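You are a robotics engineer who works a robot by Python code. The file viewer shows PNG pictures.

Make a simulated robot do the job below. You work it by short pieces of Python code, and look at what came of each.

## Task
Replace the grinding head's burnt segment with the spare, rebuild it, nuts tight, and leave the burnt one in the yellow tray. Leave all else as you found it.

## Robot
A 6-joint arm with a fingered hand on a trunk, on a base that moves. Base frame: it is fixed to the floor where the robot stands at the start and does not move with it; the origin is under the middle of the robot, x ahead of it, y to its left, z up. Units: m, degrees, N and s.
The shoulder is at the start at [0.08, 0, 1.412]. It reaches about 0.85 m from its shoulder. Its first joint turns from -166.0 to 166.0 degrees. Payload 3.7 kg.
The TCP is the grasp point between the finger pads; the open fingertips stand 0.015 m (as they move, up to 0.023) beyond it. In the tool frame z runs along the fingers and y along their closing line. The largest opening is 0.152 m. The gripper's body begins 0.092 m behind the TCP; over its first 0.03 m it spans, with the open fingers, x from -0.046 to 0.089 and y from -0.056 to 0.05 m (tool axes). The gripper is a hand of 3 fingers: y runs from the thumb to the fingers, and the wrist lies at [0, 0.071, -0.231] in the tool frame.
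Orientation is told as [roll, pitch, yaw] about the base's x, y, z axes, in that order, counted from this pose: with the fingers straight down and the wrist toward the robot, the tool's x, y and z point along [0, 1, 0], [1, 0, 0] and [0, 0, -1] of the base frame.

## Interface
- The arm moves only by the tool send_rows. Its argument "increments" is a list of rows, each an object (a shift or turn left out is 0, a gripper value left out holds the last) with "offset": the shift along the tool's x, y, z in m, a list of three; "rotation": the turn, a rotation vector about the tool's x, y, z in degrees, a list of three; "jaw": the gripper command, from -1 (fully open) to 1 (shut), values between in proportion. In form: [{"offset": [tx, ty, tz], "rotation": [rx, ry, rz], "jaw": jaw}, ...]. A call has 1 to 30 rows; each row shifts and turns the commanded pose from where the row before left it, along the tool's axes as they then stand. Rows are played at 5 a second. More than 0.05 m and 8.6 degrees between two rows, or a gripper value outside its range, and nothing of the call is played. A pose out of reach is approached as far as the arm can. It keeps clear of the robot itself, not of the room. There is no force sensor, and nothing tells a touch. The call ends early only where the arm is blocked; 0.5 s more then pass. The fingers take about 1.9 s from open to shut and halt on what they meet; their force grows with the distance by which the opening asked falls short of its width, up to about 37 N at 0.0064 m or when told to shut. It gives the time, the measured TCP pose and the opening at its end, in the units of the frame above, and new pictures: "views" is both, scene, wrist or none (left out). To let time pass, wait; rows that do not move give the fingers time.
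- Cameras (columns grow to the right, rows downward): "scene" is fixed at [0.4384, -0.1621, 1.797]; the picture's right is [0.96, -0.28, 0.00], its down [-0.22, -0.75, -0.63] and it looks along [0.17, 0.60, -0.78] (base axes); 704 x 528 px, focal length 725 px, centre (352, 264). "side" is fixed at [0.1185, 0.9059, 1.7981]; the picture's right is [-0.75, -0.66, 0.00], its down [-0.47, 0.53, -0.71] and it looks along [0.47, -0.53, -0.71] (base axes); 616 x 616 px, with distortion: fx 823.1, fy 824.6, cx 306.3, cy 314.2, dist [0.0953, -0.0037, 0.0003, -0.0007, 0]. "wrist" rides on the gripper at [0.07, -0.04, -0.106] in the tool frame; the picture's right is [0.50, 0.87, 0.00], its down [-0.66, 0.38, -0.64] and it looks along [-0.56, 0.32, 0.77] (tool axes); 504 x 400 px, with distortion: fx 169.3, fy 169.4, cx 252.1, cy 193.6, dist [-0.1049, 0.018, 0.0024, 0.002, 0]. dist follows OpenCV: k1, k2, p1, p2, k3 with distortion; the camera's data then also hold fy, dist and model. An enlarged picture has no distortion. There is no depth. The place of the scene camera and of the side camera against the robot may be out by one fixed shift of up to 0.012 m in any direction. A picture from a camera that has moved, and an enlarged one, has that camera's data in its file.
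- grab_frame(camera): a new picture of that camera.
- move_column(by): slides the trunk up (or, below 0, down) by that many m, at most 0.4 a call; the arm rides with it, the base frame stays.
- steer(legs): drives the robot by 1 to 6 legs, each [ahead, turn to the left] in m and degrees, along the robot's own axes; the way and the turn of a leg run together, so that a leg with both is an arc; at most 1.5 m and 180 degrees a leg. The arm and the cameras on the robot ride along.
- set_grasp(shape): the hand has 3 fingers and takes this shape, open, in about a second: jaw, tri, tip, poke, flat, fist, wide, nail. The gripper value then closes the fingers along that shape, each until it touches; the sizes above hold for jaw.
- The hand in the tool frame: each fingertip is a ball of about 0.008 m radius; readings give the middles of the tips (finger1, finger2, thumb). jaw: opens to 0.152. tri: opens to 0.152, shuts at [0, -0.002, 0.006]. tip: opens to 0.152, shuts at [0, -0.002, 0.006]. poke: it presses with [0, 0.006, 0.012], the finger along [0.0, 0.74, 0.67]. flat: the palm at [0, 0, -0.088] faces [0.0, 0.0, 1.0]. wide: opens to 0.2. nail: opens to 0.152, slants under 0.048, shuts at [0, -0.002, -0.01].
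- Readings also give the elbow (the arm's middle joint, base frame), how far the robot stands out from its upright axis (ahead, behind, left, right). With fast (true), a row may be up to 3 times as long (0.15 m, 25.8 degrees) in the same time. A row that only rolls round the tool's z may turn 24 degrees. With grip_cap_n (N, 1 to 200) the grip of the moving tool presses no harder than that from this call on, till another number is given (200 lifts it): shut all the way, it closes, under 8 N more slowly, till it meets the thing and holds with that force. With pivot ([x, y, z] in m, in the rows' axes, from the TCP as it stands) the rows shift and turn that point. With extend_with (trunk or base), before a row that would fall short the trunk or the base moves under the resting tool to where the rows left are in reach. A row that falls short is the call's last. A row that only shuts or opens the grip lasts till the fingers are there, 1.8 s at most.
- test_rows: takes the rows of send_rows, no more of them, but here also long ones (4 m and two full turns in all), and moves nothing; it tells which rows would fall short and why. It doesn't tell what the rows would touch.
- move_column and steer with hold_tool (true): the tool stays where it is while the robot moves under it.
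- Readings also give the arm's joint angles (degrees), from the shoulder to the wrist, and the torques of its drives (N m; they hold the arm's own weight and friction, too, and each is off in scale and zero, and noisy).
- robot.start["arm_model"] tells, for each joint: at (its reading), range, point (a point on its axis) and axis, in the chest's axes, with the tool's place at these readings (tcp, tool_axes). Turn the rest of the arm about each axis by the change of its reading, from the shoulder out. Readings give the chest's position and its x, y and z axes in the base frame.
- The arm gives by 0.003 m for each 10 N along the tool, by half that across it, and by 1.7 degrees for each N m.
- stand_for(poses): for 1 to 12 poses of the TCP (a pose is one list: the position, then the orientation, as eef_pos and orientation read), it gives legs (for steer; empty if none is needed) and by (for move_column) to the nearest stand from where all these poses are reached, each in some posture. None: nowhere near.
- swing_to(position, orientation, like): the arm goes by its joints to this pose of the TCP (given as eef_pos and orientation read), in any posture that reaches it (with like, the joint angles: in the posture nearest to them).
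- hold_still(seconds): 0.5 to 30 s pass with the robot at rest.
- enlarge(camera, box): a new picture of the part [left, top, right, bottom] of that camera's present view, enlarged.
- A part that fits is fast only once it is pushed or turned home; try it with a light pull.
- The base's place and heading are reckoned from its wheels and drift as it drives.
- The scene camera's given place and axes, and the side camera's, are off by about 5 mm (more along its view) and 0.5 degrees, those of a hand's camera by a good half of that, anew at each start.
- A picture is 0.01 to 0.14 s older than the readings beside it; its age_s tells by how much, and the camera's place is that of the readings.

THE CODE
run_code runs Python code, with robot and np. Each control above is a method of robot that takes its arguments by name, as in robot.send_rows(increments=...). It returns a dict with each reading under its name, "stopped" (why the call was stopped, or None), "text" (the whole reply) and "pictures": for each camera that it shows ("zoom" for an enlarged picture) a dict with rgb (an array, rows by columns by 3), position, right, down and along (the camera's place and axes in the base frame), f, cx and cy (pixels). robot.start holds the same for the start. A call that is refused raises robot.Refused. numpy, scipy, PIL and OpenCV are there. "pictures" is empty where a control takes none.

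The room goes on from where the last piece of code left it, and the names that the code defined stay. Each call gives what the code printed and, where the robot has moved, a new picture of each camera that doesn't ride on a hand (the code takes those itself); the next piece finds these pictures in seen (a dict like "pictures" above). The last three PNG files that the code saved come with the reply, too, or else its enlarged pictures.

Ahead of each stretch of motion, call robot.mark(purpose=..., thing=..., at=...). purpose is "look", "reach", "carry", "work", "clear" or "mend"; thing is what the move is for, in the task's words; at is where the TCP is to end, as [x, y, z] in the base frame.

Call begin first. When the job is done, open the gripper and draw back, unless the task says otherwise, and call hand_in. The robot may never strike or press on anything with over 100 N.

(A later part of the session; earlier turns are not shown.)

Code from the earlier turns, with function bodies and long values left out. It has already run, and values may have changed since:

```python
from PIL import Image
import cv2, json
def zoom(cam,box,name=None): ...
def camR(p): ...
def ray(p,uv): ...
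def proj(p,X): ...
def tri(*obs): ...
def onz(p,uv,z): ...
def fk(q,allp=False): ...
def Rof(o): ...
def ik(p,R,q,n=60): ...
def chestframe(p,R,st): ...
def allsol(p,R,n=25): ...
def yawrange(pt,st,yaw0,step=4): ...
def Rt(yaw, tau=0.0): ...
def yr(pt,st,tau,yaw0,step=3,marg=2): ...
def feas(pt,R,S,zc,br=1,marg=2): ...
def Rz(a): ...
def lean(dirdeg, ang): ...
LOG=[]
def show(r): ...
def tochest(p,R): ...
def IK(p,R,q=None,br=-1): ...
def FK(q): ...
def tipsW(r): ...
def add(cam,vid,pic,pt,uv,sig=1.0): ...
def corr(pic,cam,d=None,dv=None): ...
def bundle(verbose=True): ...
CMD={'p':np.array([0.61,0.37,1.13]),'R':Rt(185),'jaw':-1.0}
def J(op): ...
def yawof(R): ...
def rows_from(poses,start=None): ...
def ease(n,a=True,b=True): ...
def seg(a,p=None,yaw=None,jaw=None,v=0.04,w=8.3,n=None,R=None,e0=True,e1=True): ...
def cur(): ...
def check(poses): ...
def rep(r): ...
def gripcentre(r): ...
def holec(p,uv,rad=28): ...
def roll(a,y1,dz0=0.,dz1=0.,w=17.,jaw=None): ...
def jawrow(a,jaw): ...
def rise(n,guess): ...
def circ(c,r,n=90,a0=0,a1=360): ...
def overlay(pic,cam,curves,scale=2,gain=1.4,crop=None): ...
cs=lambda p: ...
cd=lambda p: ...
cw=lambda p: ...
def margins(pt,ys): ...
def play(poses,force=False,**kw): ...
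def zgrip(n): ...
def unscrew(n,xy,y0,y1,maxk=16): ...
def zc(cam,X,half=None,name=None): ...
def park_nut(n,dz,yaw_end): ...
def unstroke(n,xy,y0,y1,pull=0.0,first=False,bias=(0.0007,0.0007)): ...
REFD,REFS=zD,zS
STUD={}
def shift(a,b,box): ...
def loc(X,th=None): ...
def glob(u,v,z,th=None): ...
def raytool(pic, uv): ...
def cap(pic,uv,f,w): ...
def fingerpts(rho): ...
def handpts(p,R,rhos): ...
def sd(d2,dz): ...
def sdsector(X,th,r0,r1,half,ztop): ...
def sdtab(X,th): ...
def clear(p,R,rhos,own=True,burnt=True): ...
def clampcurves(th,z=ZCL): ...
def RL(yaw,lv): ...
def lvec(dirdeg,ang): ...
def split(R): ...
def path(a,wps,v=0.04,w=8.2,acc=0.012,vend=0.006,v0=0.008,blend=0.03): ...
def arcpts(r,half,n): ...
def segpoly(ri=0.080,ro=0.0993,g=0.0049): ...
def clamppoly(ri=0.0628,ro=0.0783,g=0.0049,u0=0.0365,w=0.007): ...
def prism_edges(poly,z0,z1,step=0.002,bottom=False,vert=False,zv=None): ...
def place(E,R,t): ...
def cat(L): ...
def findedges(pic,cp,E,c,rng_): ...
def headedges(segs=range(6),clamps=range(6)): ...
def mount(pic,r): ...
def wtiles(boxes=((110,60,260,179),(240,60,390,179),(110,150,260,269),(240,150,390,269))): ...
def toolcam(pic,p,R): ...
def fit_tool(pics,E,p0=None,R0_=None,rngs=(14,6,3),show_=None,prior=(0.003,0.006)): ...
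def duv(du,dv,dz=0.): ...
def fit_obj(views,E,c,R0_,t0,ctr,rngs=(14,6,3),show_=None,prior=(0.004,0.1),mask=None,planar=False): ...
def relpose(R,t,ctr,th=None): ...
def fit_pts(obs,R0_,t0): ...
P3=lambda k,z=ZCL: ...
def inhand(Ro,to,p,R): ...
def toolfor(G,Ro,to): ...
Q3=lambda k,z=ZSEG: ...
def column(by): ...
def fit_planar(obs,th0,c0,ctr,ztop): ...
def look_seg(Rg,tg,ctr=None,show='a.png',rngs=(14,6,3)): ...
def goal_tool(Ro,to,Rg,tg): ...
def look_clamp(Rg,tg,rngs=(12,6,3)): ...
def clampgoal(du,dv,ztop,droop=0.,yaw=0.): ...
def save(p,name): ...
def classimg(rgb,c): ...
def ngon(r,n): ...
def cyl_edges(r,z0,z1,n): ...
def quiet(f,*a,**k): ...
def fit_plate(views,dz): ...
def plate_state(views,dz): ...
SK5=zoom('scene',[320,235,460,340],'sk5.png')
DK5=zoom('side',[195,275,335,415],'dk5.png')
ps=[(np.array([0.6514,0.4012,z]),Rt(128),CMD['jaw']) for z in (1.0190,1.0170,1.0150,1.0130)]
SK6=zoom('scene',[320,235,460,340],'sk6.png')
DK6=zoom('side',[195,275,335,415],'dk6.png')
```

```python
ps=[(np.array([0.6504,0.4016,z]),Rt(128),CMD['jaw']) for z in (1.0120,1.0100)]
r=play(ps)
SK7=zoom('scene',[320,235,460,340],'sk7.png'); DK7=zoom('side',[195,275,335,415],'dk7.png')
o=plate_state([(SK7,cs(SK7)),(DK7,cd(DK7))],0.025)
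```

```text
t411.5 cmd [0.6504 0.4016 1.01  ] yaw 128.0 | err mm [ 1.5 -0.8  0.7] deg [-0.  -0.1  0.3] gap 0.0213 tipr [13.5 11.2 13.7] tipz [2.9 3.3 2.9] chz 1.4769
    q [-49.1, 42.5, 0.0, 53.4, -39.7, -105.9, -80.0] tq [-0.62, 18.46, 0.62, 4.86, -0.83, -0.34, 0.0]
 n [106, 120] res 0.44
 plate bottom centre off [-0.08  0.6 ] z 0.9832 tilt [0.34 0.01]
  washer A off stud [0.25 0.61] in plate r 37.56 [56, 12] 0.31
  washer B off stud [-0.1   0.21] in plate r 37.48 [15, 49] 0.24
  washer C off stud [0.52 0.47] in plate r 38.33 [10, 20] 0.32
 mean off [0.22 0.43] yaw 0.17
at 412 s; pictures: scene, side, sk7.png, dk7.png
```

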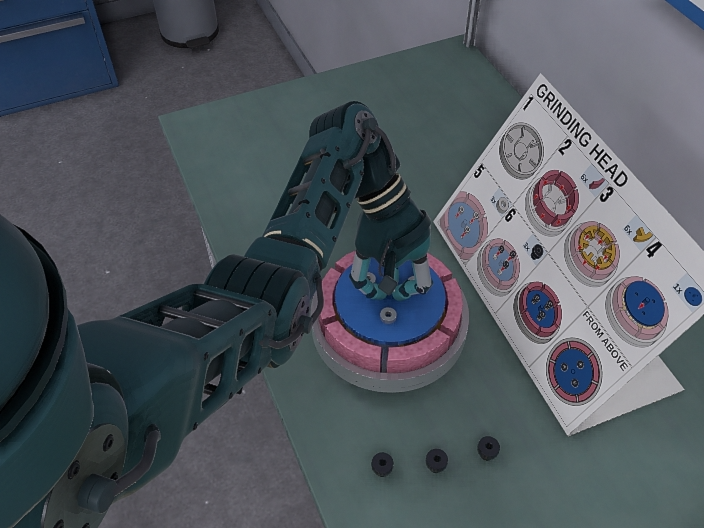

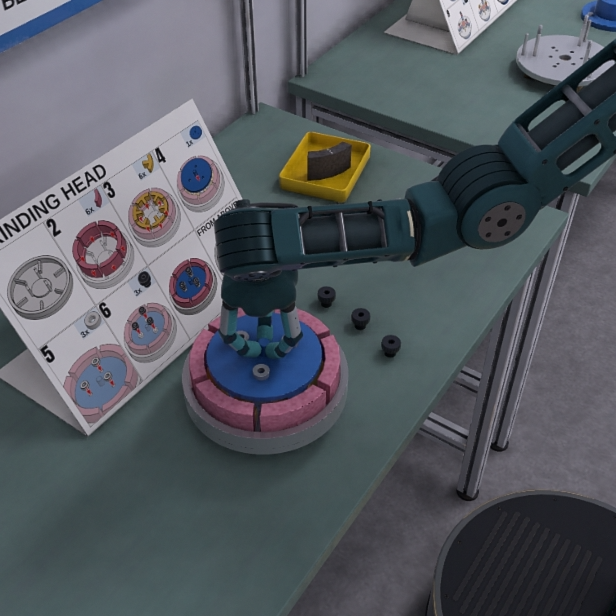

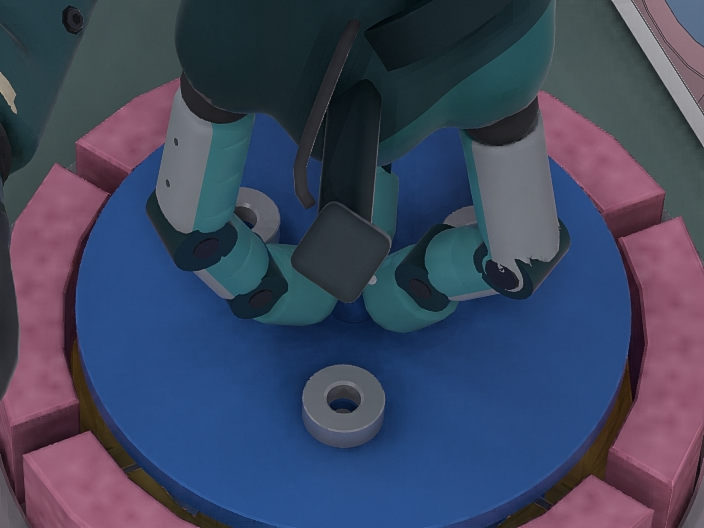

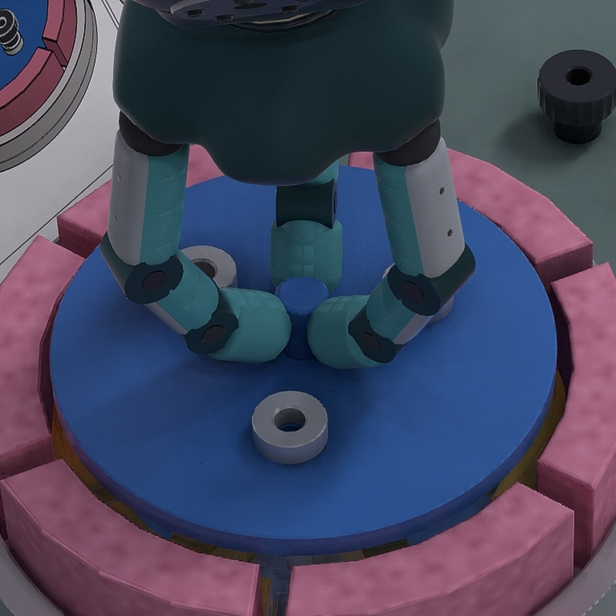

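```python
ps=[(np.array([0.6503,0.4014,z]),Rt(128),CMD['jaw']) for z in (1.0085,1.0070,1.0055,1.0035,1.0010)]
r=play(ps)
SK8=zoom('scene',[320,235,460,340],'sk8.png'); DK8=zoom('side',[195,275,335,415],'dk8.png')
o=plate_state([(SK8,cs(SK8)),(DK8,cd(DK8))],0.016)
```

```text
t413.0 cmd [0.6503 0.4014 1.001 ] yaw 128.0 | err mm [0.9 0.1 1.2] deg [-0.2 -0.1  0.1] gap 0.0213 tipr [13.5 11.2 13.7] tipz [2.9 3.3 2.9] chz 1.4769
    q [-49.0, 42.4, 0.0, 51.9, -39.4, -104.6, -78.9] tq [0.02, 18.37, 0.36, 5.41, -0.78, -0.38, -0.04]
 n [74, 127] res 0.66
 plate bottom centre off [-0.26 -0.68] z 0.976 tilt [1.41 1.21]
  washer A off stud [-0.32 -0.77] in plate r 37.74 [56, 10] 0.39
  washer B off stud [-1.67  0.64] in plate r 39.93 [11, 49] 0.27
  washer C off stud [-0.32 -0.11] in plate r 37.62 [11, 19] 0.87
 mean off [-0.77 -0.08] yaw 0.44
at 413 s; pictures: scene, side, sk8.png, dk8.png
```

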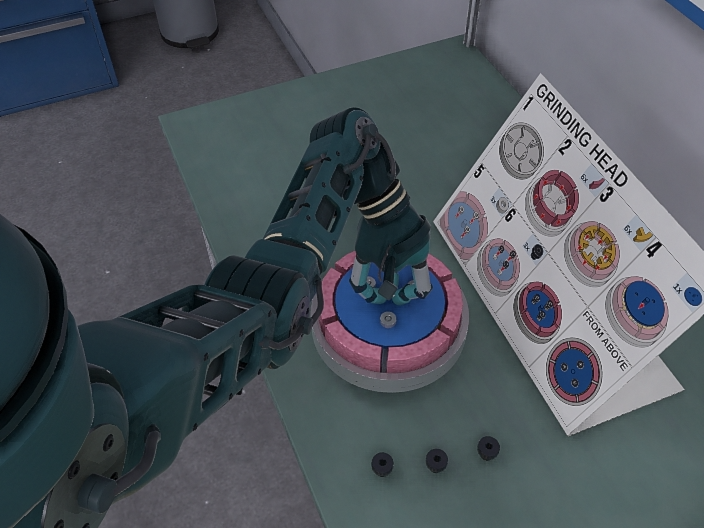

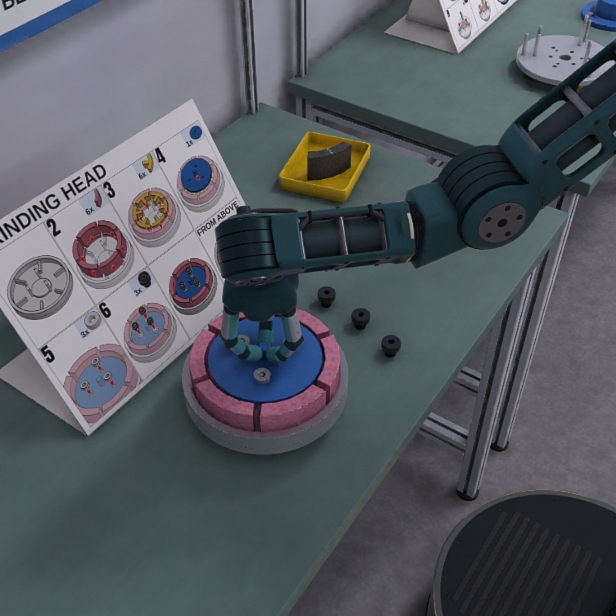

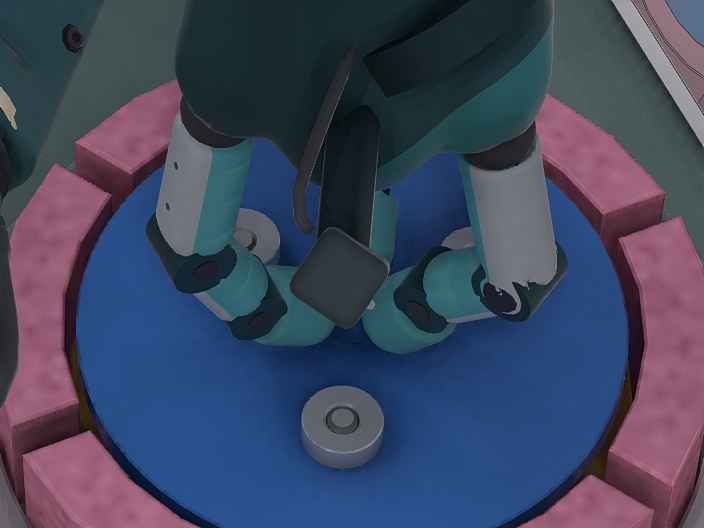

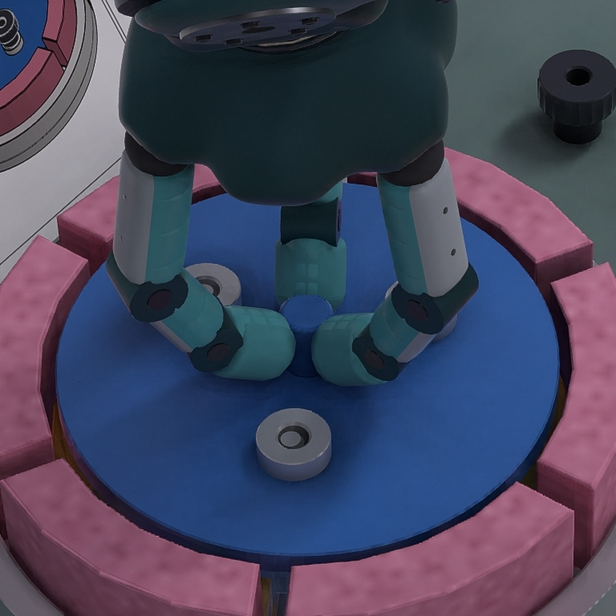

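```python
ps=[(np.array([0.6507,0.4012,z]),Rt(128),CMD['jaw']) for z in (0.9985,0.9950,0.9915,0.9885,0.9862,0.9846,0.9836)]
r=play(ps)
SK9=zoom('scene',[330,255,450,345],'sk9.png'); DK9=zoom('side',[213,310,316,413],'dk9.png')
Image.fromarray(np.hstack([REFD['rgb'],DK9['rgb']])).save('cmp.png')
```

```text
t414.9 cmd [0.6507 0.4012 0.9836] yaw 128.0 | err mm [ 0.2 -0.1  0.9] deg [-0.2 -0.1  0.1] gap 0.0213 tipr [13.5 11.2 13.7] tipz [2.9 3.3 2.9] chz 1.4769
    q [-49.0, 43.1, 0.0, 46.7, -38.8, -101.1, -76.0] tq [0.22, 18.78, 0.62, 4.89, -0.8, -0.43, -0.01]
at 415 s; pictures: scene, side, sk9.png, dk9.png, cmp.png
```

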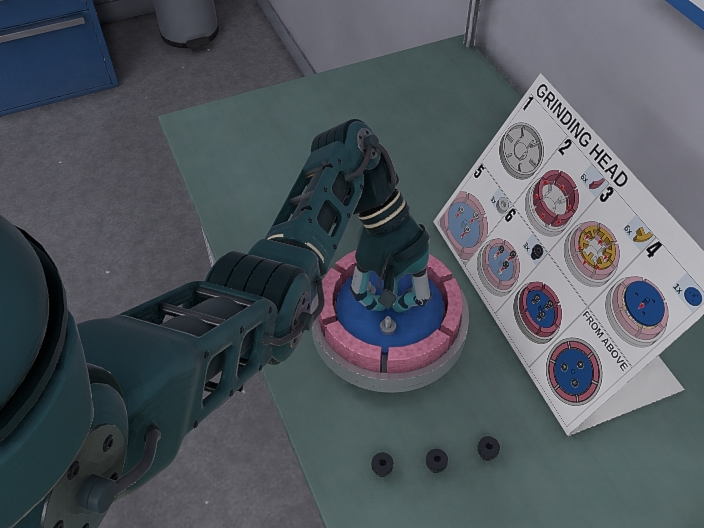

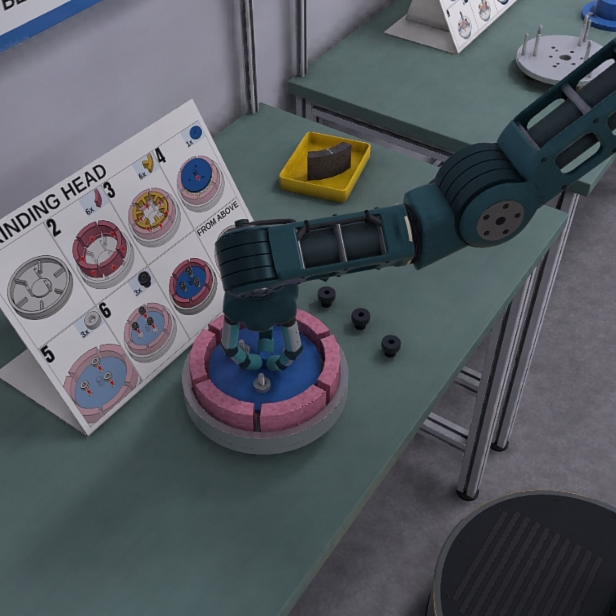

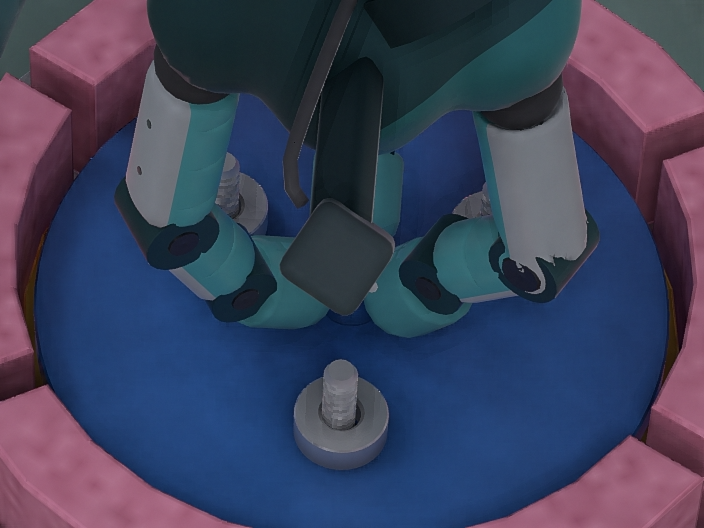

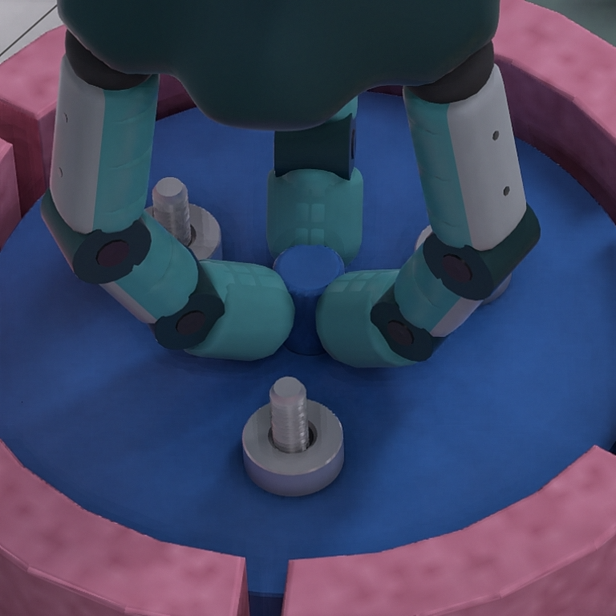

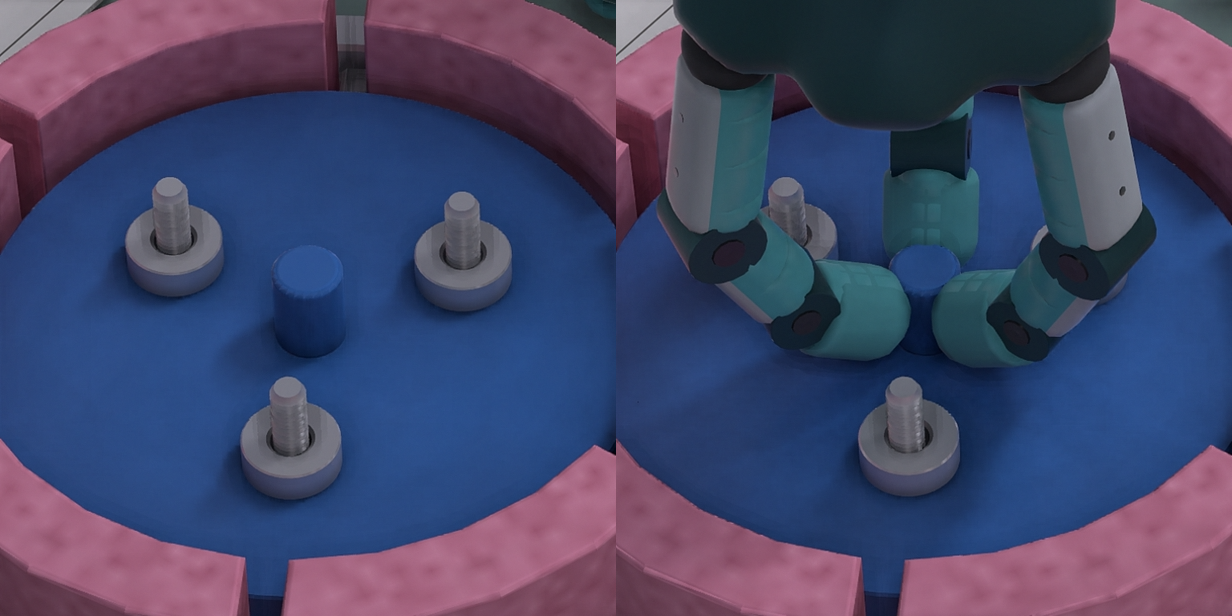

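```python
print('side washer B',shift(REFD,DK9,[236,440,350,505]))
print('side knob top',shift(REFD,DK9,[285,250,335,300]))
print('side stud B',shift(REFD,DK9,[262,370,315,400]))
print('scene washer A',shift(REFS,SK9,[285,415,395,475]))
print('scene plate edge L',shift(REFS,SK9,[25,250,60,340]),'R',shift(REFS,SK9,[650,270,680,350]))
Image.fromarray(np.hstack([REFS['rgb'],SK9['rgb']])).save('cmp.png')
```

```text
side washer B [ 1.2  -2.01  0.92]
side knob top [ 26.78 -40.     0.65]
side stud B [-0.08 -0.04  0.97]
scene washer A [2.41 1.01 0.95]
scene plate edge L [-0.18 -0.1   0.96] R [ 0.1  -0.3   0.95]
at 415 s; pictures: cmp.png
```

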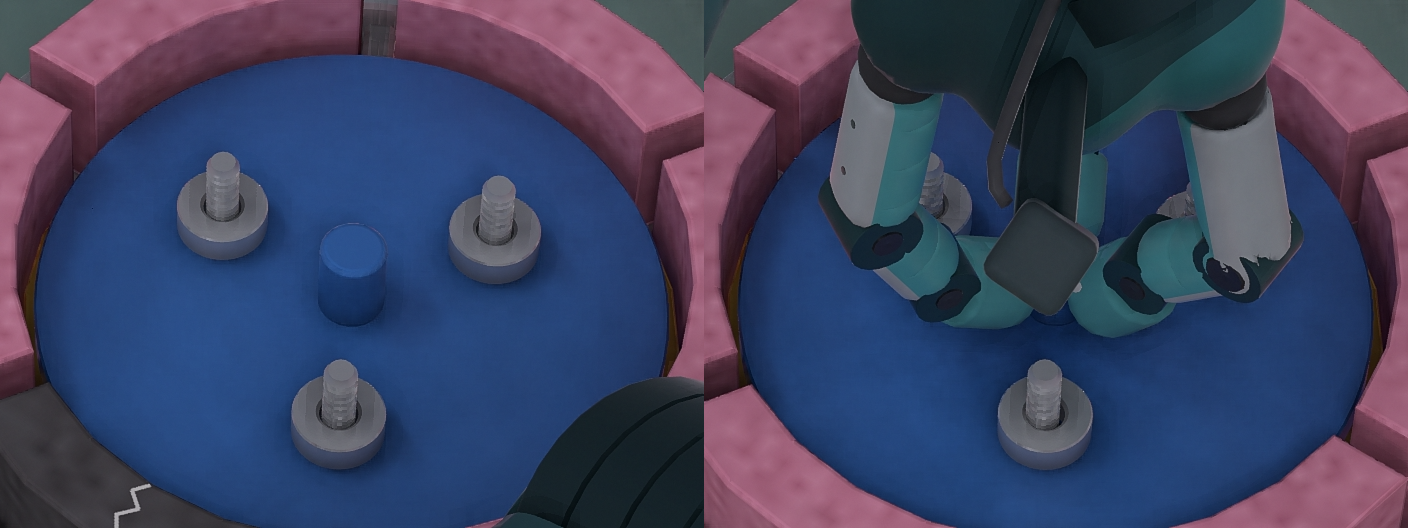

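```python
a=zoom('scene',[430,180,620,420],'card.png')
SN=zoom('scene',[365,420,505,500],'sn.png'); DN=zoom('side',[305,270,410,375],'dn.png')
for n,xy in zip('ABC',[(0.5817,0.2067),(0.652,0.194),(0.723,0.189)]):
    print(n,proj(cs(SN),[[*xy,0.9066]]),proj(cd(DN),[[*xy,0.9066]]))
```

```text
A [[ 86.0225 277.6608]] [[506.6538 418.7106]]
B [[362.5521 250.6168]] [[320.3172 261.0318]]
C [[627.3605 196.2289]] [[124.7456 126.7344]]
at 415 s; pictures: card.png, sn.png, dn.png
```

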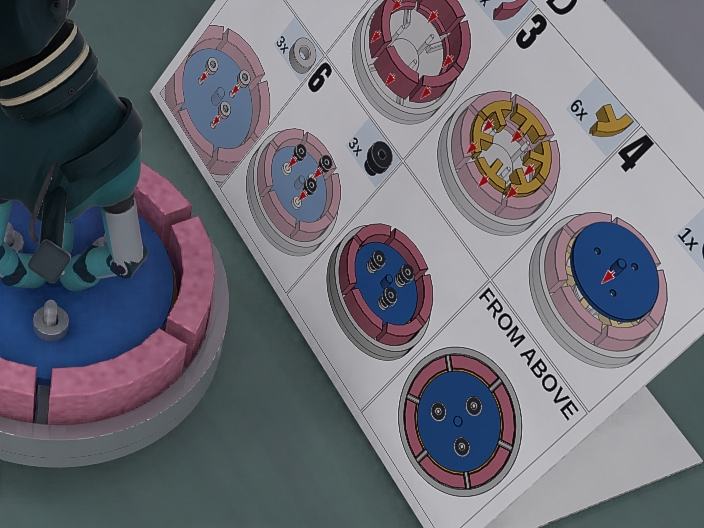

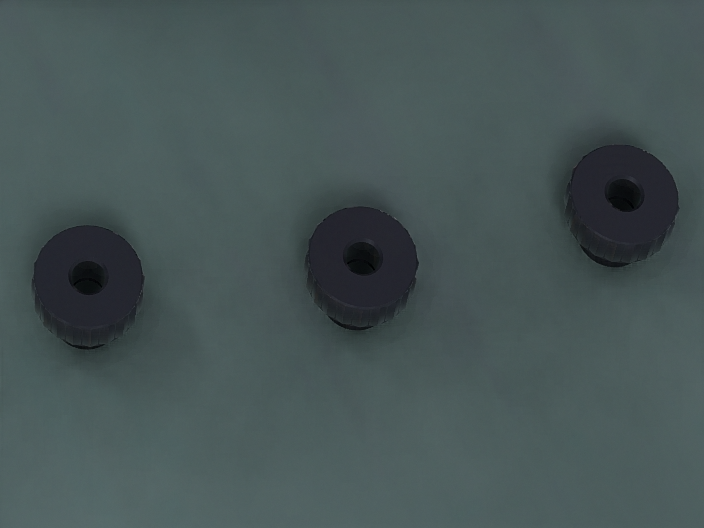

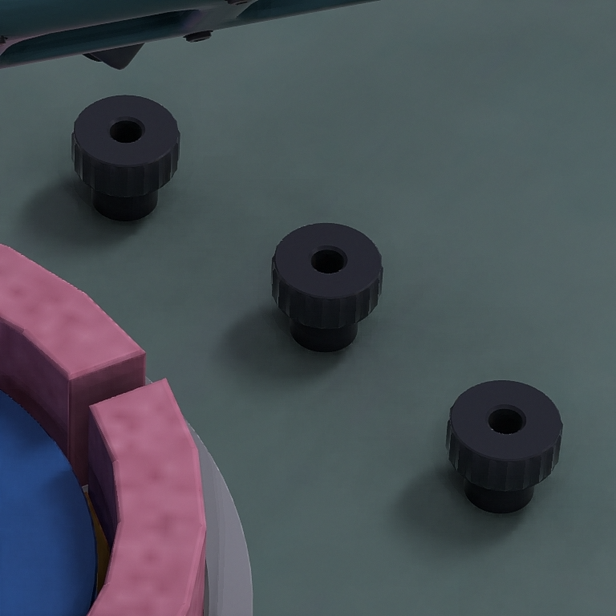

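```python
NUT={}
for n,s,d in [('A',(88.5,277),(506.5,419.5)),('B',(362.5,257.5),(329,259)),('C',(624,194),(126,129.5))]:
    s2=holec(SN,s); d2=holec(DN,d)
    X,e=tri((cs(SN),s),(cd(DN),d)); NUT[n]=X
    print(n,s2,d2,X,e, onz(cs(SN),s,0.9066), onz(cd(DN),d,0.9066))
for k,(c,r) in enumerate(LOG):
    if c[0][2]<0.915 and c[0][1]<0.22 and c[0][0]<0.74 and c[0][0]>0.57: print(k,r['time_s'],c[0],round(yawof(c[1]),1),round(c[2],3),r['eef_pos'],r['finger_gap'],r['fingertips'])
```

```text
A [ 87.2333 277.797 ] [506.1976 420.5908] [0.5821 0.2067 0.9063] [-0.0003 -0.0001 -0.0001] [0.5824 0.2067 0.9066] [0.5816 0.2069 0.9066]
B [362.0431 258.6825] [328.204 260.677] [0.651  0.1921 0.9068] [-0.0003 -0.0001 -0.0001] [0.6513 0.1923 0.9066] [0.6508 0.1919 0.9066]
C [623.7447 195.3557] [126.2078 130.9821] [0.7222 0.1897 0.9067] [-0.0002 -0.     -0.0001] [0.7224 0.1898 0.9066] [0.7221 0.1896 0.9066]
21 105.4 [0.585 0.205 0.912] 170.0 0.763 [0.5836, 0.2038, 0.9127] 0.0244 [[0.0138, 0.0083, 0.0041], [-0.0178, 0.0106, 0.0058], [-0.0006, -0.0164, 0.0029]]
22 106.3 [0.585  0.205  0.9065] 170.0 0.763 [0.5846, 0.2043, 0.9071] 0.0243 [[0.0138, 0.0083, 0.0041], [-0.0168, 0.0097, 0.0063], [-0.0006, -0.0164, 0.0029]]
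23 107.7 [0.585  0.205  0.9058] 170.0 0.5 [0.5848, 0.2022, 0.906] 0.0387 [[0.0233, 0.0124, 0.0065], [-0.0241, 0.0141, 0.0071], [-0.0012, -0.0272, 0.0056]]
39 195.2 [0.655  0.195  0.9052] 172.0 0.763 [0.6539, 0.1925, 0.9072] 0.0256 [[0.0168, 0.0099, 0.0042], [-0.0156, 0.0087, 0.0051], [0.0002, -0.0152, 0.0031]]
40 196.4 [0.655  0.195  0.9052] 172.0 0.5 [0.6537, 0.1925, 0.907] 0.0385 [[0.0231, 0.014, 0.0058], [-0.0227, 0.0147, 0.0055], [0.0, -0.0261, 0.006]]
59 295.0 [0.725 0.19  0.905] 168.0 0.763 [0.7255, 0.1881, 0.9075] 0.026 [[0.0162, 0.0087, 0.0034], [-0.0168, 0.0095, 0.0049], [0.0005, -0.0161, 0.003]]
60 296.5 [0.725 0.19  0.905] 168.0 0.5 [0.7252, 0.1882, 0.9069] 0.0362 [[0.0227, 0.0127, 0.0058], [-0.0227, 0.0132, 0.0067], [0.0005, -0.0263, 0.0055]]
65 311.3 [0.7   0.05  0.914] 140.0 0.934 [0.701, 0.0478, 0.9167] 0.0162 [[0.0113, 0.0068, 0.0037], [-0.0114, 0.0057, 0.0039], [-0.0004, -0.011, 0.0044]]
66 312.8 [0.7    0.05   0.9065] 140.0 0.934 [0.7002, 0.0482, 0.9088] 0.0162 [[0.0113, 0.0068, 0.0037], [-0.0114, 0.0057, 0.0039], [0.0, -0.0126, 0.004]]
67 314.6 [0.7    0.05   0.9057] 140.0 0.632 [0.7001, 0.0483, 0.9079] 0.0283 [[0.0178, 0.0106, 0.0064], [-0.0181, 0.0114, 0.0055], [0.0001, -0.0212, 0.0059]]
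74 329.2 [0.5981 0.1134 0.9078] 177.8 1.0 [0.5975, 0.1145, 0.9066] 0.0191 [[0.012, 0.0065, 0.0046], [-0.0119, 0.0073, 0.0037], [0.0003, -0.0065, 0.0012]]
75 330.4 [0.5981 0.1134 0.9036] 177.8 1.0 [0.5986, 0.1138, 0.903] 0.0194 [[0.012, 0.0065, 0.0046], [-0.0119, 0.0076, 0.0032], [0.0003, -0.0065, 0.0012]]
76 330.9 [0.5981 0.1134 0.9036] 177.8 0.697 [0.599, 0.1139, 0.903] 0.0213 [[0.0137, 0.0085, 0.005], [-0.0133, 0.0065, 0.0039], [-0.0004, -0.0087, 0.0019]]
77 332.1 [0.5991 0.1134 0.9046] 177.8 0.645 [0.5992, 0.1135, 0.9042] 0.0261 [[0.0163, 0.009, 0.0036], [-0.015, 0.0093, 0.0041], [0.0003, -0.0112, 0.0008]]
78 333.6 [0.5991 0.1134 0.9046] 177.8 0.566 [0.5997, 0.1135, 0.9052] 0.0327 [[0.0221, 0.0129, 0.0078], [-0.0219, 0.0137, 0.0059], [-0.0006, -0.0246, 0.0063]]
94 378.7 [0.5948 0.1149 0.8999] 177.9 1.0 [0.5962, 0.1136, 0.8992] 0.0085 [[0.0115, 0.0074, 0.0035], [-0.012, 0.0074, 0.0044], [-0.0002, -0.0009, 0.0027]]
95 380.2 [0.5948 0.1149 0.8999] 177.9 0.711 [0.596, 0.1138, 0.8995] 0.0227 [[0.0183, 0.0108, 0.0059], [-0.0177, 0.0105, 0.0063], [-0.0005, -0.0189, 0.0064]]
96 381.6 [0.59   0.1151 0.9021] 177.9 0.868 [0.5919, 0.1141, 0.9021] 0.0178 [[0.0131, 0.0074, 0.0041], [-0.011, 0.0069, 0.0042], [-0.0004, -0.0051, 0.0003]]
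97 383.3 [0.59   0.1151 0.9141] 177.9 0.947 [0.5924, 0.1146, 0.9149] 0.0178 [[0.0131, 0.0074, 0.0041], [-0.011, 0.0069, 0.0042], [-0.0004, -0.0051, 0.0003]]
106 402.7 [0.6979 0.0498 0.9075] 140.0 0.934 [0.6987, 0.0486, 0.9075] 0.0213 [[0.0116, 0.0069, 0.0029], [-0.0111, 0.0062, 0.003], [-0.0008, -0.0137, 0.0029]]
at 415 s; pictures: none, as the robot has not moved
```

```python
robot.mark(purpose='clear',thing='blue plate',at=[0.6507,0.4012,1.01])
ps=jawrow(cur(),J(0.028))
ps+=seg(ps[-1],[0.6507,0.4012,1.000],v=0.007,e1=False)
g=np.array([0.7229,0.1911,0.9050])
ps2=path(ps[-1],[([0.6507,0.4012,1.032],133,None),([0.712,0.235,1.03],163,J(0.036)),([g[0],g[1],0.97],168,None),(g,168,None)],v0=0.012,blend=[0.02,0.04,0.03],vend=0.004)
print(len(ps),len(ps2),check(ps+ps2))
for p,R,j in ps+ps2: print(np.round(p,4),round(yawof(R),1),round(j,2))
```

```text
4 12 (7.7, 5, array([ -49.,   40.,    0.,   63.,  -41., -107.,  -89.]))
[0.6507 0.4012 0.9836] 128.0 0.63
[0.6507 0.4012 0.9869] 128.0 0.63
[0.6507 0.4012 0.9934] 128.0 0.63
[0.6507 0.4012 1.    ] 128.0 0.63
[0.6507 0.4012 1.0112] 129.8 0.63
[0.6534 0.3939 1.0296] 134.0 0.63
[0.6649 0.3628 1.0315] 139.9 0.61
[0.6778 0.3278 1.0311] 146.3 0.59
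[0.6907 0.2927 1.0307] 152.6 0.56
[0.7035 0.2577 1.029 ] 158.8 0.54
[0.714  0.2257 1.0138] 163.9 0.53
[0.72   0.2028 0.985 ] 166.7 0.53
[0.7228 0.1916 0.9498] 167.9 0.53
[0.7229 0.1911 0.9237] 168.0 0.53
[0.7229 0.1911 0.9087] 168.0 0.53
[0.7229 0.1911 0.905 ] 168.0 0.53
at 415 s; pictures: none, as the robot has not moved
```

```python
allp=ps+ps2
r=play(allp[:5],quiet=True) if False else None
r=play(ps[:1])
robot.mark(purpose='reach',thing='nut on the table',at=[float(x) for x in g])
r=play(ps[1:]+ps2)
print(gripcentre(r))
SP=zoom('scene',[330,255,450,345],'sp.png'); DP=zoom('side',[213,310,316,413],'dp.png')
W=zoom('wrist',[202,120,302,199],'w.png')
```

```text
t415.9 cmd [0.6507 0.4012 0.9836] yaw 128.0 | err mm [ 0.3 -0.2  1.3] deg [-0.1 -0.2  0.1] gap 0.0284 tipr [15.8 15.1 16.9] tipz [2.3 2.8 3.5] chz 1.4762
    q [-49.0, 43.2, 0.0, 46.5, -38.8, -101.0, -76.0] tq [-0.3, 15.71, 0.49, 3.53, -0.53, -0.35, -0.03]
t419.2 cmd [0.7229 0.1911 0.905 ] yaw 168.0 | err mm [ 0.4 -1.   0.3] deg [ 0.   0.1 -0. ] gap 0.0364 tipr [25.7 25.6 25.6] tipz [6.2 6.3 5.9] chz 1.4762
    q [-21.0, 14.6, 0.0, 79.1, -27.3, -63.8, -134.2] tq [-0.93, 10.18, 0.79, 4.54, -0.48, 0.63, 0.07]
(array([0.7232, 0.1901, 0.8992]), np.float64(25.6), array([0.1, 0. ]))
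at 419 s; pictures: scene, side, sp.png, dp.png, w.png
```

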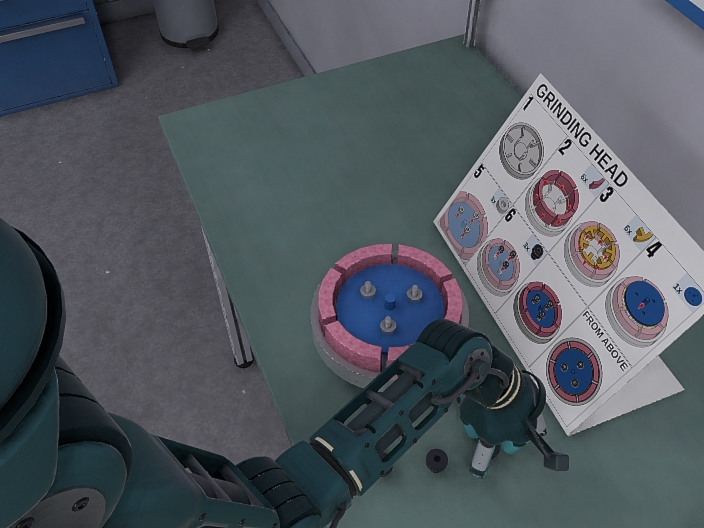

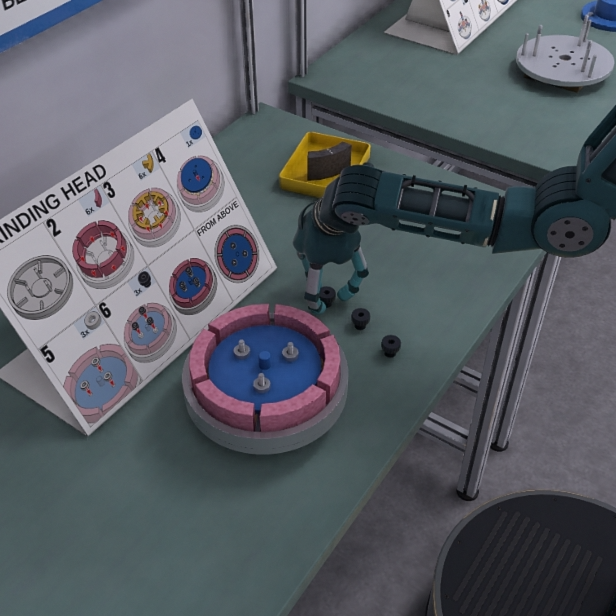

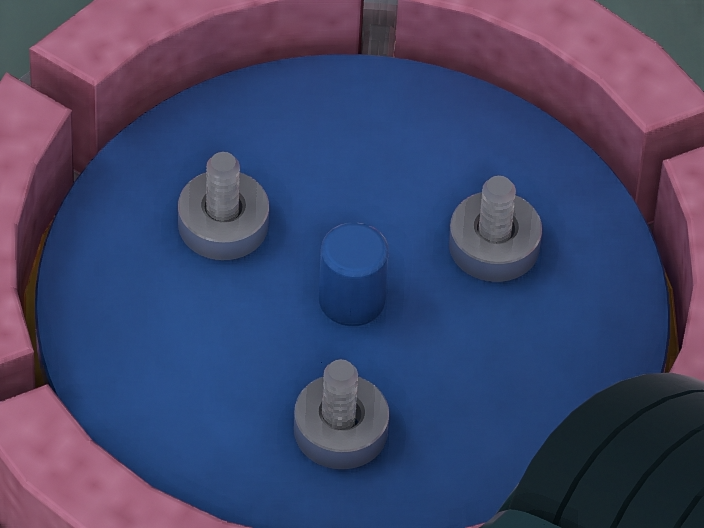

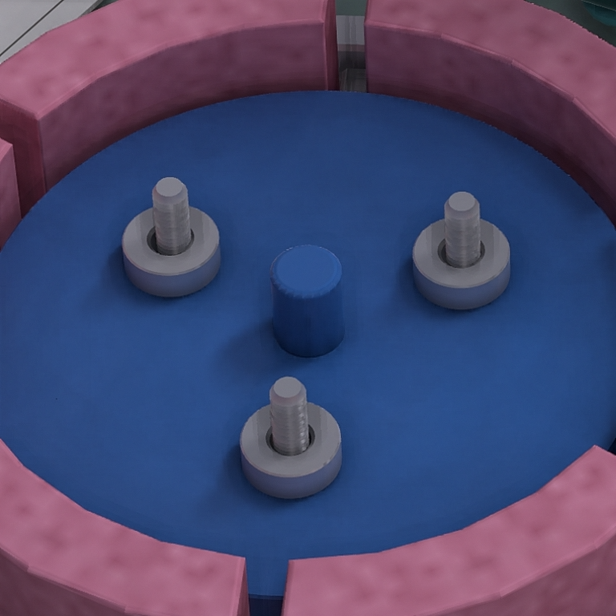

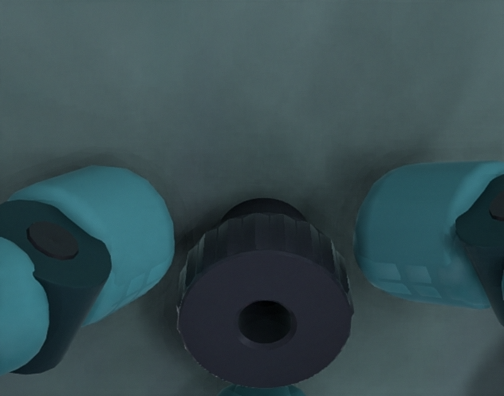

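```python
robot.mark(purpose='reach',thing='nut on the table',at=[0.7223,0.1905,0.905])
g=np.array([0.7223,0.1905,0.9052]); R=CMD['R']
ps=[(g,R,J(0.031)),(g,R,J(0.027)),(g,R,J(0.018))]
r=play(ps); print(gripcentre(r))
W=zoom('wrist',[202,120,302,199],'w.png'); D=zc('side',[0.7222,0.1897,0.905],name='d.png')
```

```text
t420.2 cmd [0.7223 0.1905 0.9052] yaw 168.0 | err mm [ 0.1 -1.   0.1] deg [ 0.1  0.1 -0. ] gap 0.0311 tipr [17.2 17.4 20. ] tipz [3.3 2.6 4. ] chz 1.4762
    q [-21.0, 14.4, 0.0, 79.5, -27.2, -63.9, -134.4] tq [0.05, 10.57, 0.61, 4.51, -0.44, 0.49, 0.03]
(array([0.7241, 0.1893, 0.902 ]), np.float64(18.3), array([-0.1, -1.8]))
at 420 s; pictures: scene, side, w.png, d.png
```

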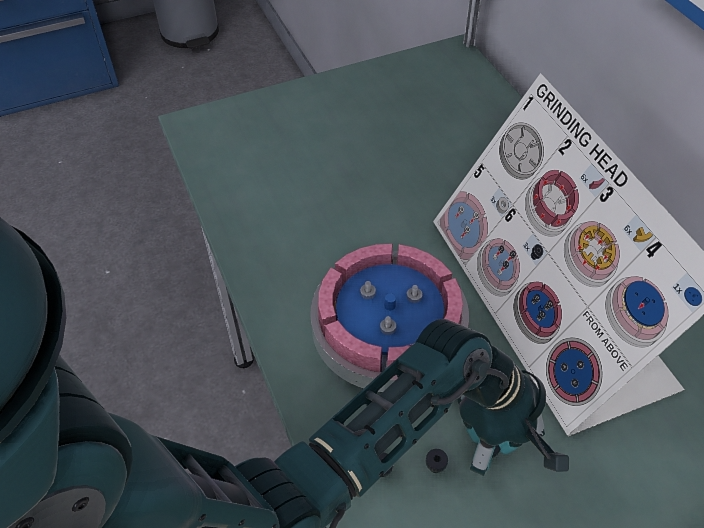

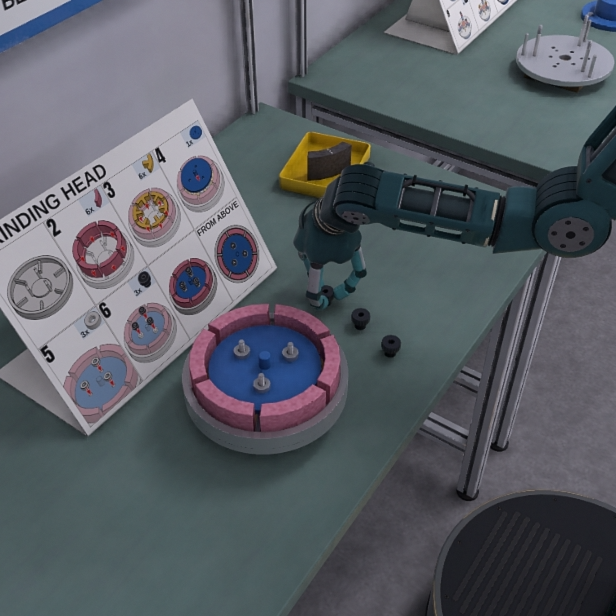

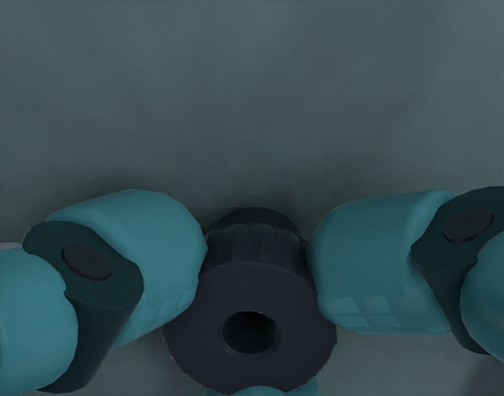

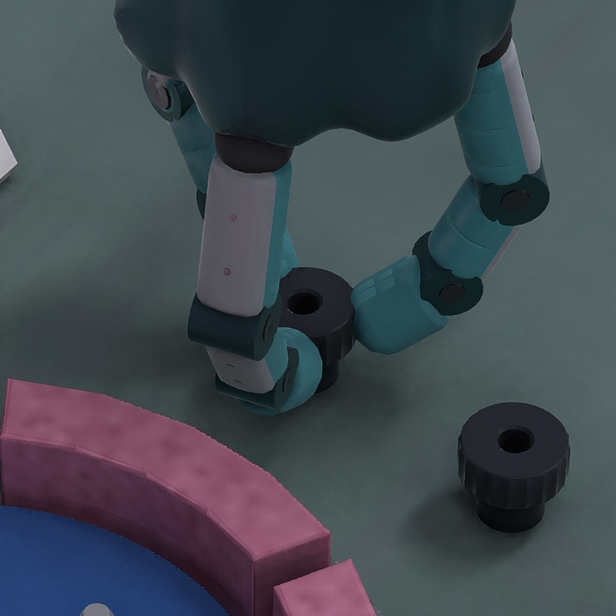

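```python
t=np.array([0.6884,0.4032,1.0180])
robot.mark(purpose='carry',thing='nut onto its stud',at=[0.6884,0.4032,1.003])
p0=CMD['p'].copy()
ps=path(cur(),[(p0+[0,0,0.06],171,None),([0.715,0.225,1.042],181,None),([t[0],t[1],1.042],214,None),(t,217,None)],v0=0.006,blend=[0.03,0.04,0.015],vend=0.004)
print(len(ps),check(ps))
for p,R,j in ps: print(np.round(p,4),round(yawof(R),1),round(j,2))
r=play(ps); print(gripcentre(r))
W=zoom('wrist',[202,120,302,199],'w.png'); D=zc('side',[0.6892,0.4046,1.0],name='d.png'); S=zc('scene',[0.6892,0.4046,1.0],name='s.png')
```

```text
12 (1.9, 11, array([ -40.,   30.,    0.,   78.,   -7.,  -69., -170.]))
[0.7223 0.1905 0.9111] 168.3 0.76
[0.7223 0.1905 0.9287] 169.2 0.76
[0.7219 0.1923 0.958 ] 171.0 0.76
[0.7195 0.204  0.9952] 174.9 0.76
[0.7155 0.2244 1.028 ] 180.2 0.76
[0.7098 0.2597 1.0419] 187.4 0.76
[0.704  0.2985 1.042 ] 194.6 0.76
[0.6983 0.3372 1.042 ] 201.8 0.76
[0.6925 0.3759 1.042 ] 209.0 0.76
[0.6887 0.4012 1.0372] 214.2 0.76
[0.6884 0.4032 1.0219] 216.5 0.76
[0.6884 0.4032 1.018 ] 217.0 0.76
t423.2 cmd [0.6884 0.4032 1.018 ] yaw 217.0 | err mm [-1.2 -0.6  0.8] deg [ 0.3 -0.2 -0.1] gap 0.0313 tipr [16.6 17.4 20. ] tipz [3.6 2.6 4. ] chz 1.4762
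    q [-39.7, 29.8, 0.0, 79.0, -6.8, -69.2, -170.1] tq [-0.2, 14.48, 0.57, 4.25, -0.19, 0.9, 0.0]
(array([0.6885, 0.4042, 1.0154]), np.float64(18.1), array([-0.5, -2. ]))
at 423 s; pictures: scene, side, w.png, d.png, s.png
```

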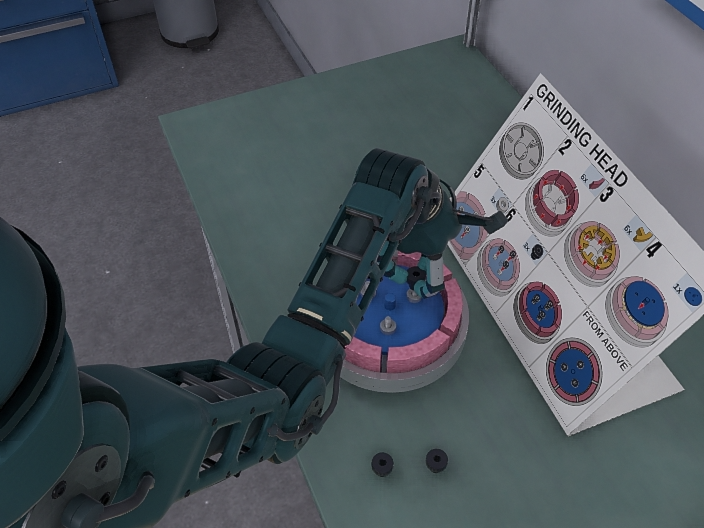

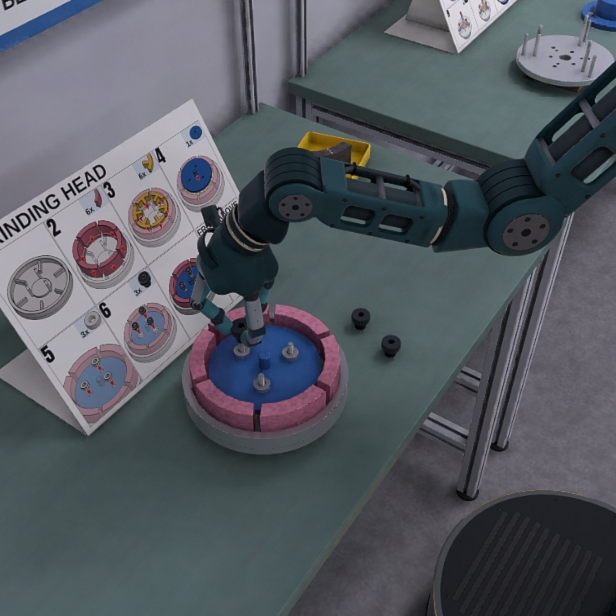

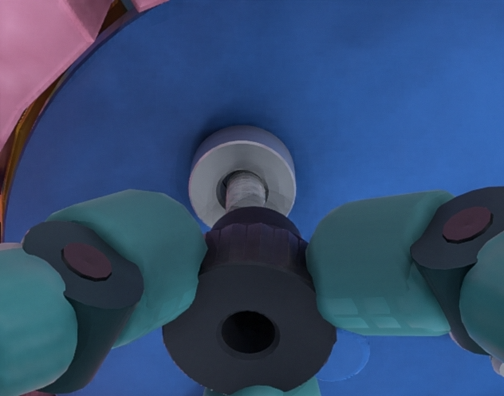

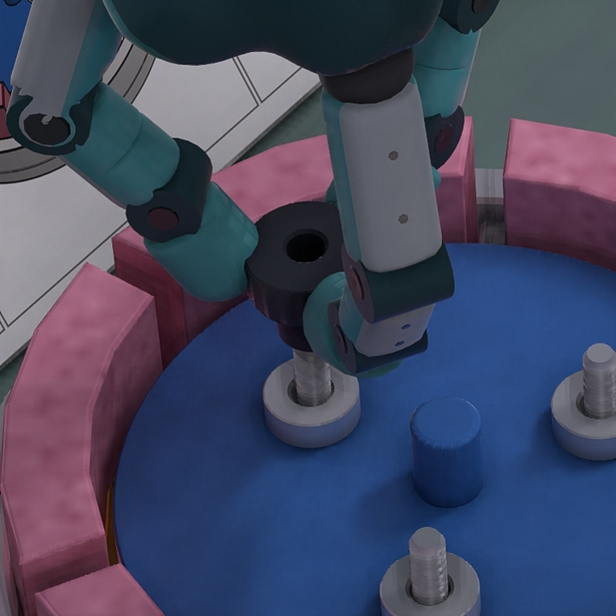

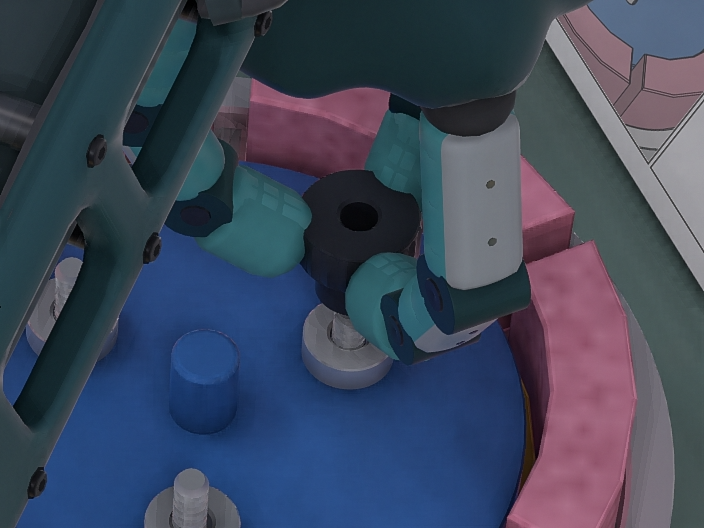

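```python
def nutviews(n,S,D,s,d,name='ov.png'):
    X,e=tri((cs(S),s),(cd(D),d)); print('nut top',X,'off mm',np.round((X-STUD[n])[:2]*1000,2),'miss',np.round(e*1000,2))
    ims=[]
    for pic,cp in ((S,cs(S)),(D,cd(D))):
        im=cv2.resize(pic['rgb'],None,fx=2,fy=2,interpolation=cv2.INTER_CUBIC); im=np.clip(im.astype(float)*1.6,0,255).astype(np.uint8)
        th=np.linspace(0,2*np.pi,70)
        for rad,dz in ((0.014,0),(0.014,-0.012),(0.0085,-0.025),(0.0045,0)):
            P=X+np.c_[rad*np.cos(th),rad*np.sin(th),0*th+dz]
            for u,v in proj(cp,P): cv2.circle(im,(int(round(2*u+.5)),int(round(2*v+.5))),1,(255,255,0),-1)
        for z in (0.9897,0.985,0.98,0.975):
            u,v=proj(cp,[[*STUD[n][:2],z]])[0]; cv2.circle(im,(int(round(2*u+.5)),int(round(2*v+.5))),2,(255,0,0),-1)
        u,v=(2*proj(cp,[X-[0,0,0.015]])[0]).astype(int); ims.append(im[max(0,v-250):max(0,v-250)+500,max(0,u-220):max(0,u-220)+440])
    Image.fromarray(np.hstack(ims)).save(name); return X
s=holec(S,(359,216)); d=holec(D,(307,245)); print(s,d)
X=nutviews('C',S,D,s-[0,1.2],d-[0,1.4])
```

```text
[358.591  216.4222] [306.4993 246.4553]
nut top [0.6886 0.4038 1.02  ] off mm [-0.63 -0.74] miss [0. 0. 0.]
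at 423 s; pictures: ov.png
```

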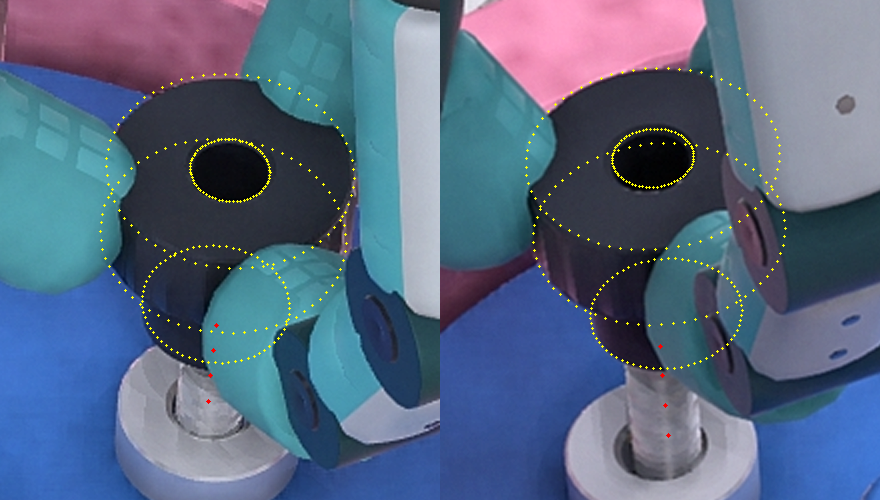

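```python
ps=[(np.array([0.6891,0.4039,z]),Rt(217),CMD['jaw']) for z in (1.0160,1.0135,1.0110,1.0085)]
r=play(ps); print(gripcentre(r))
D=zc('side',[0.6892,0.4046,1.0],name='d.png'); S=zc('scene',[0.6892,0.4046,1.0],name='s.png')
def nutpos(n,z,S,D,name='ov.png'):
    X0=np.r_[STUD[n][:2],z]; s=proj(cs(S),[X0])[0]; d=proj(cd(D),[X0])[0]
    s=holec(S,holec(S,s)); d=holec(D,holec(D,d))
    return nutviews(n,S,D,s-[0,1.2],d-[0,1.4],name)
X=nutpos('C',1.0105,S,D)
```

```text
t424.5 cmd [0.6891 0.4039 1.0085] yaw 217.0 | err mm [ 0.4 -2.3  1.3] deg [ 0.3 -0.2 -0.1] gap 0.0315 tipr [16.3 17.8 20. ] tipz [3.1 3.3 4. ] chz 1.4762
    q [-39.7, 29.7, 0.0, 77.2, -6.8, -67.3, -169.8] tq [0.16, 13.75, 0.35, 4.84, -0.31, 0.59, -0.08]
(array([0.6906, 0.4035, 1.0063]), np.float64(18.1), array([-0.9, -2. ]))
nut top [0.6901 0.4048 1.0109] off mm [0.82 0.22] miss [0.01 0.   0.01]
at 425 s; pictures: scene, side, d.png, s.png, ov.png
```

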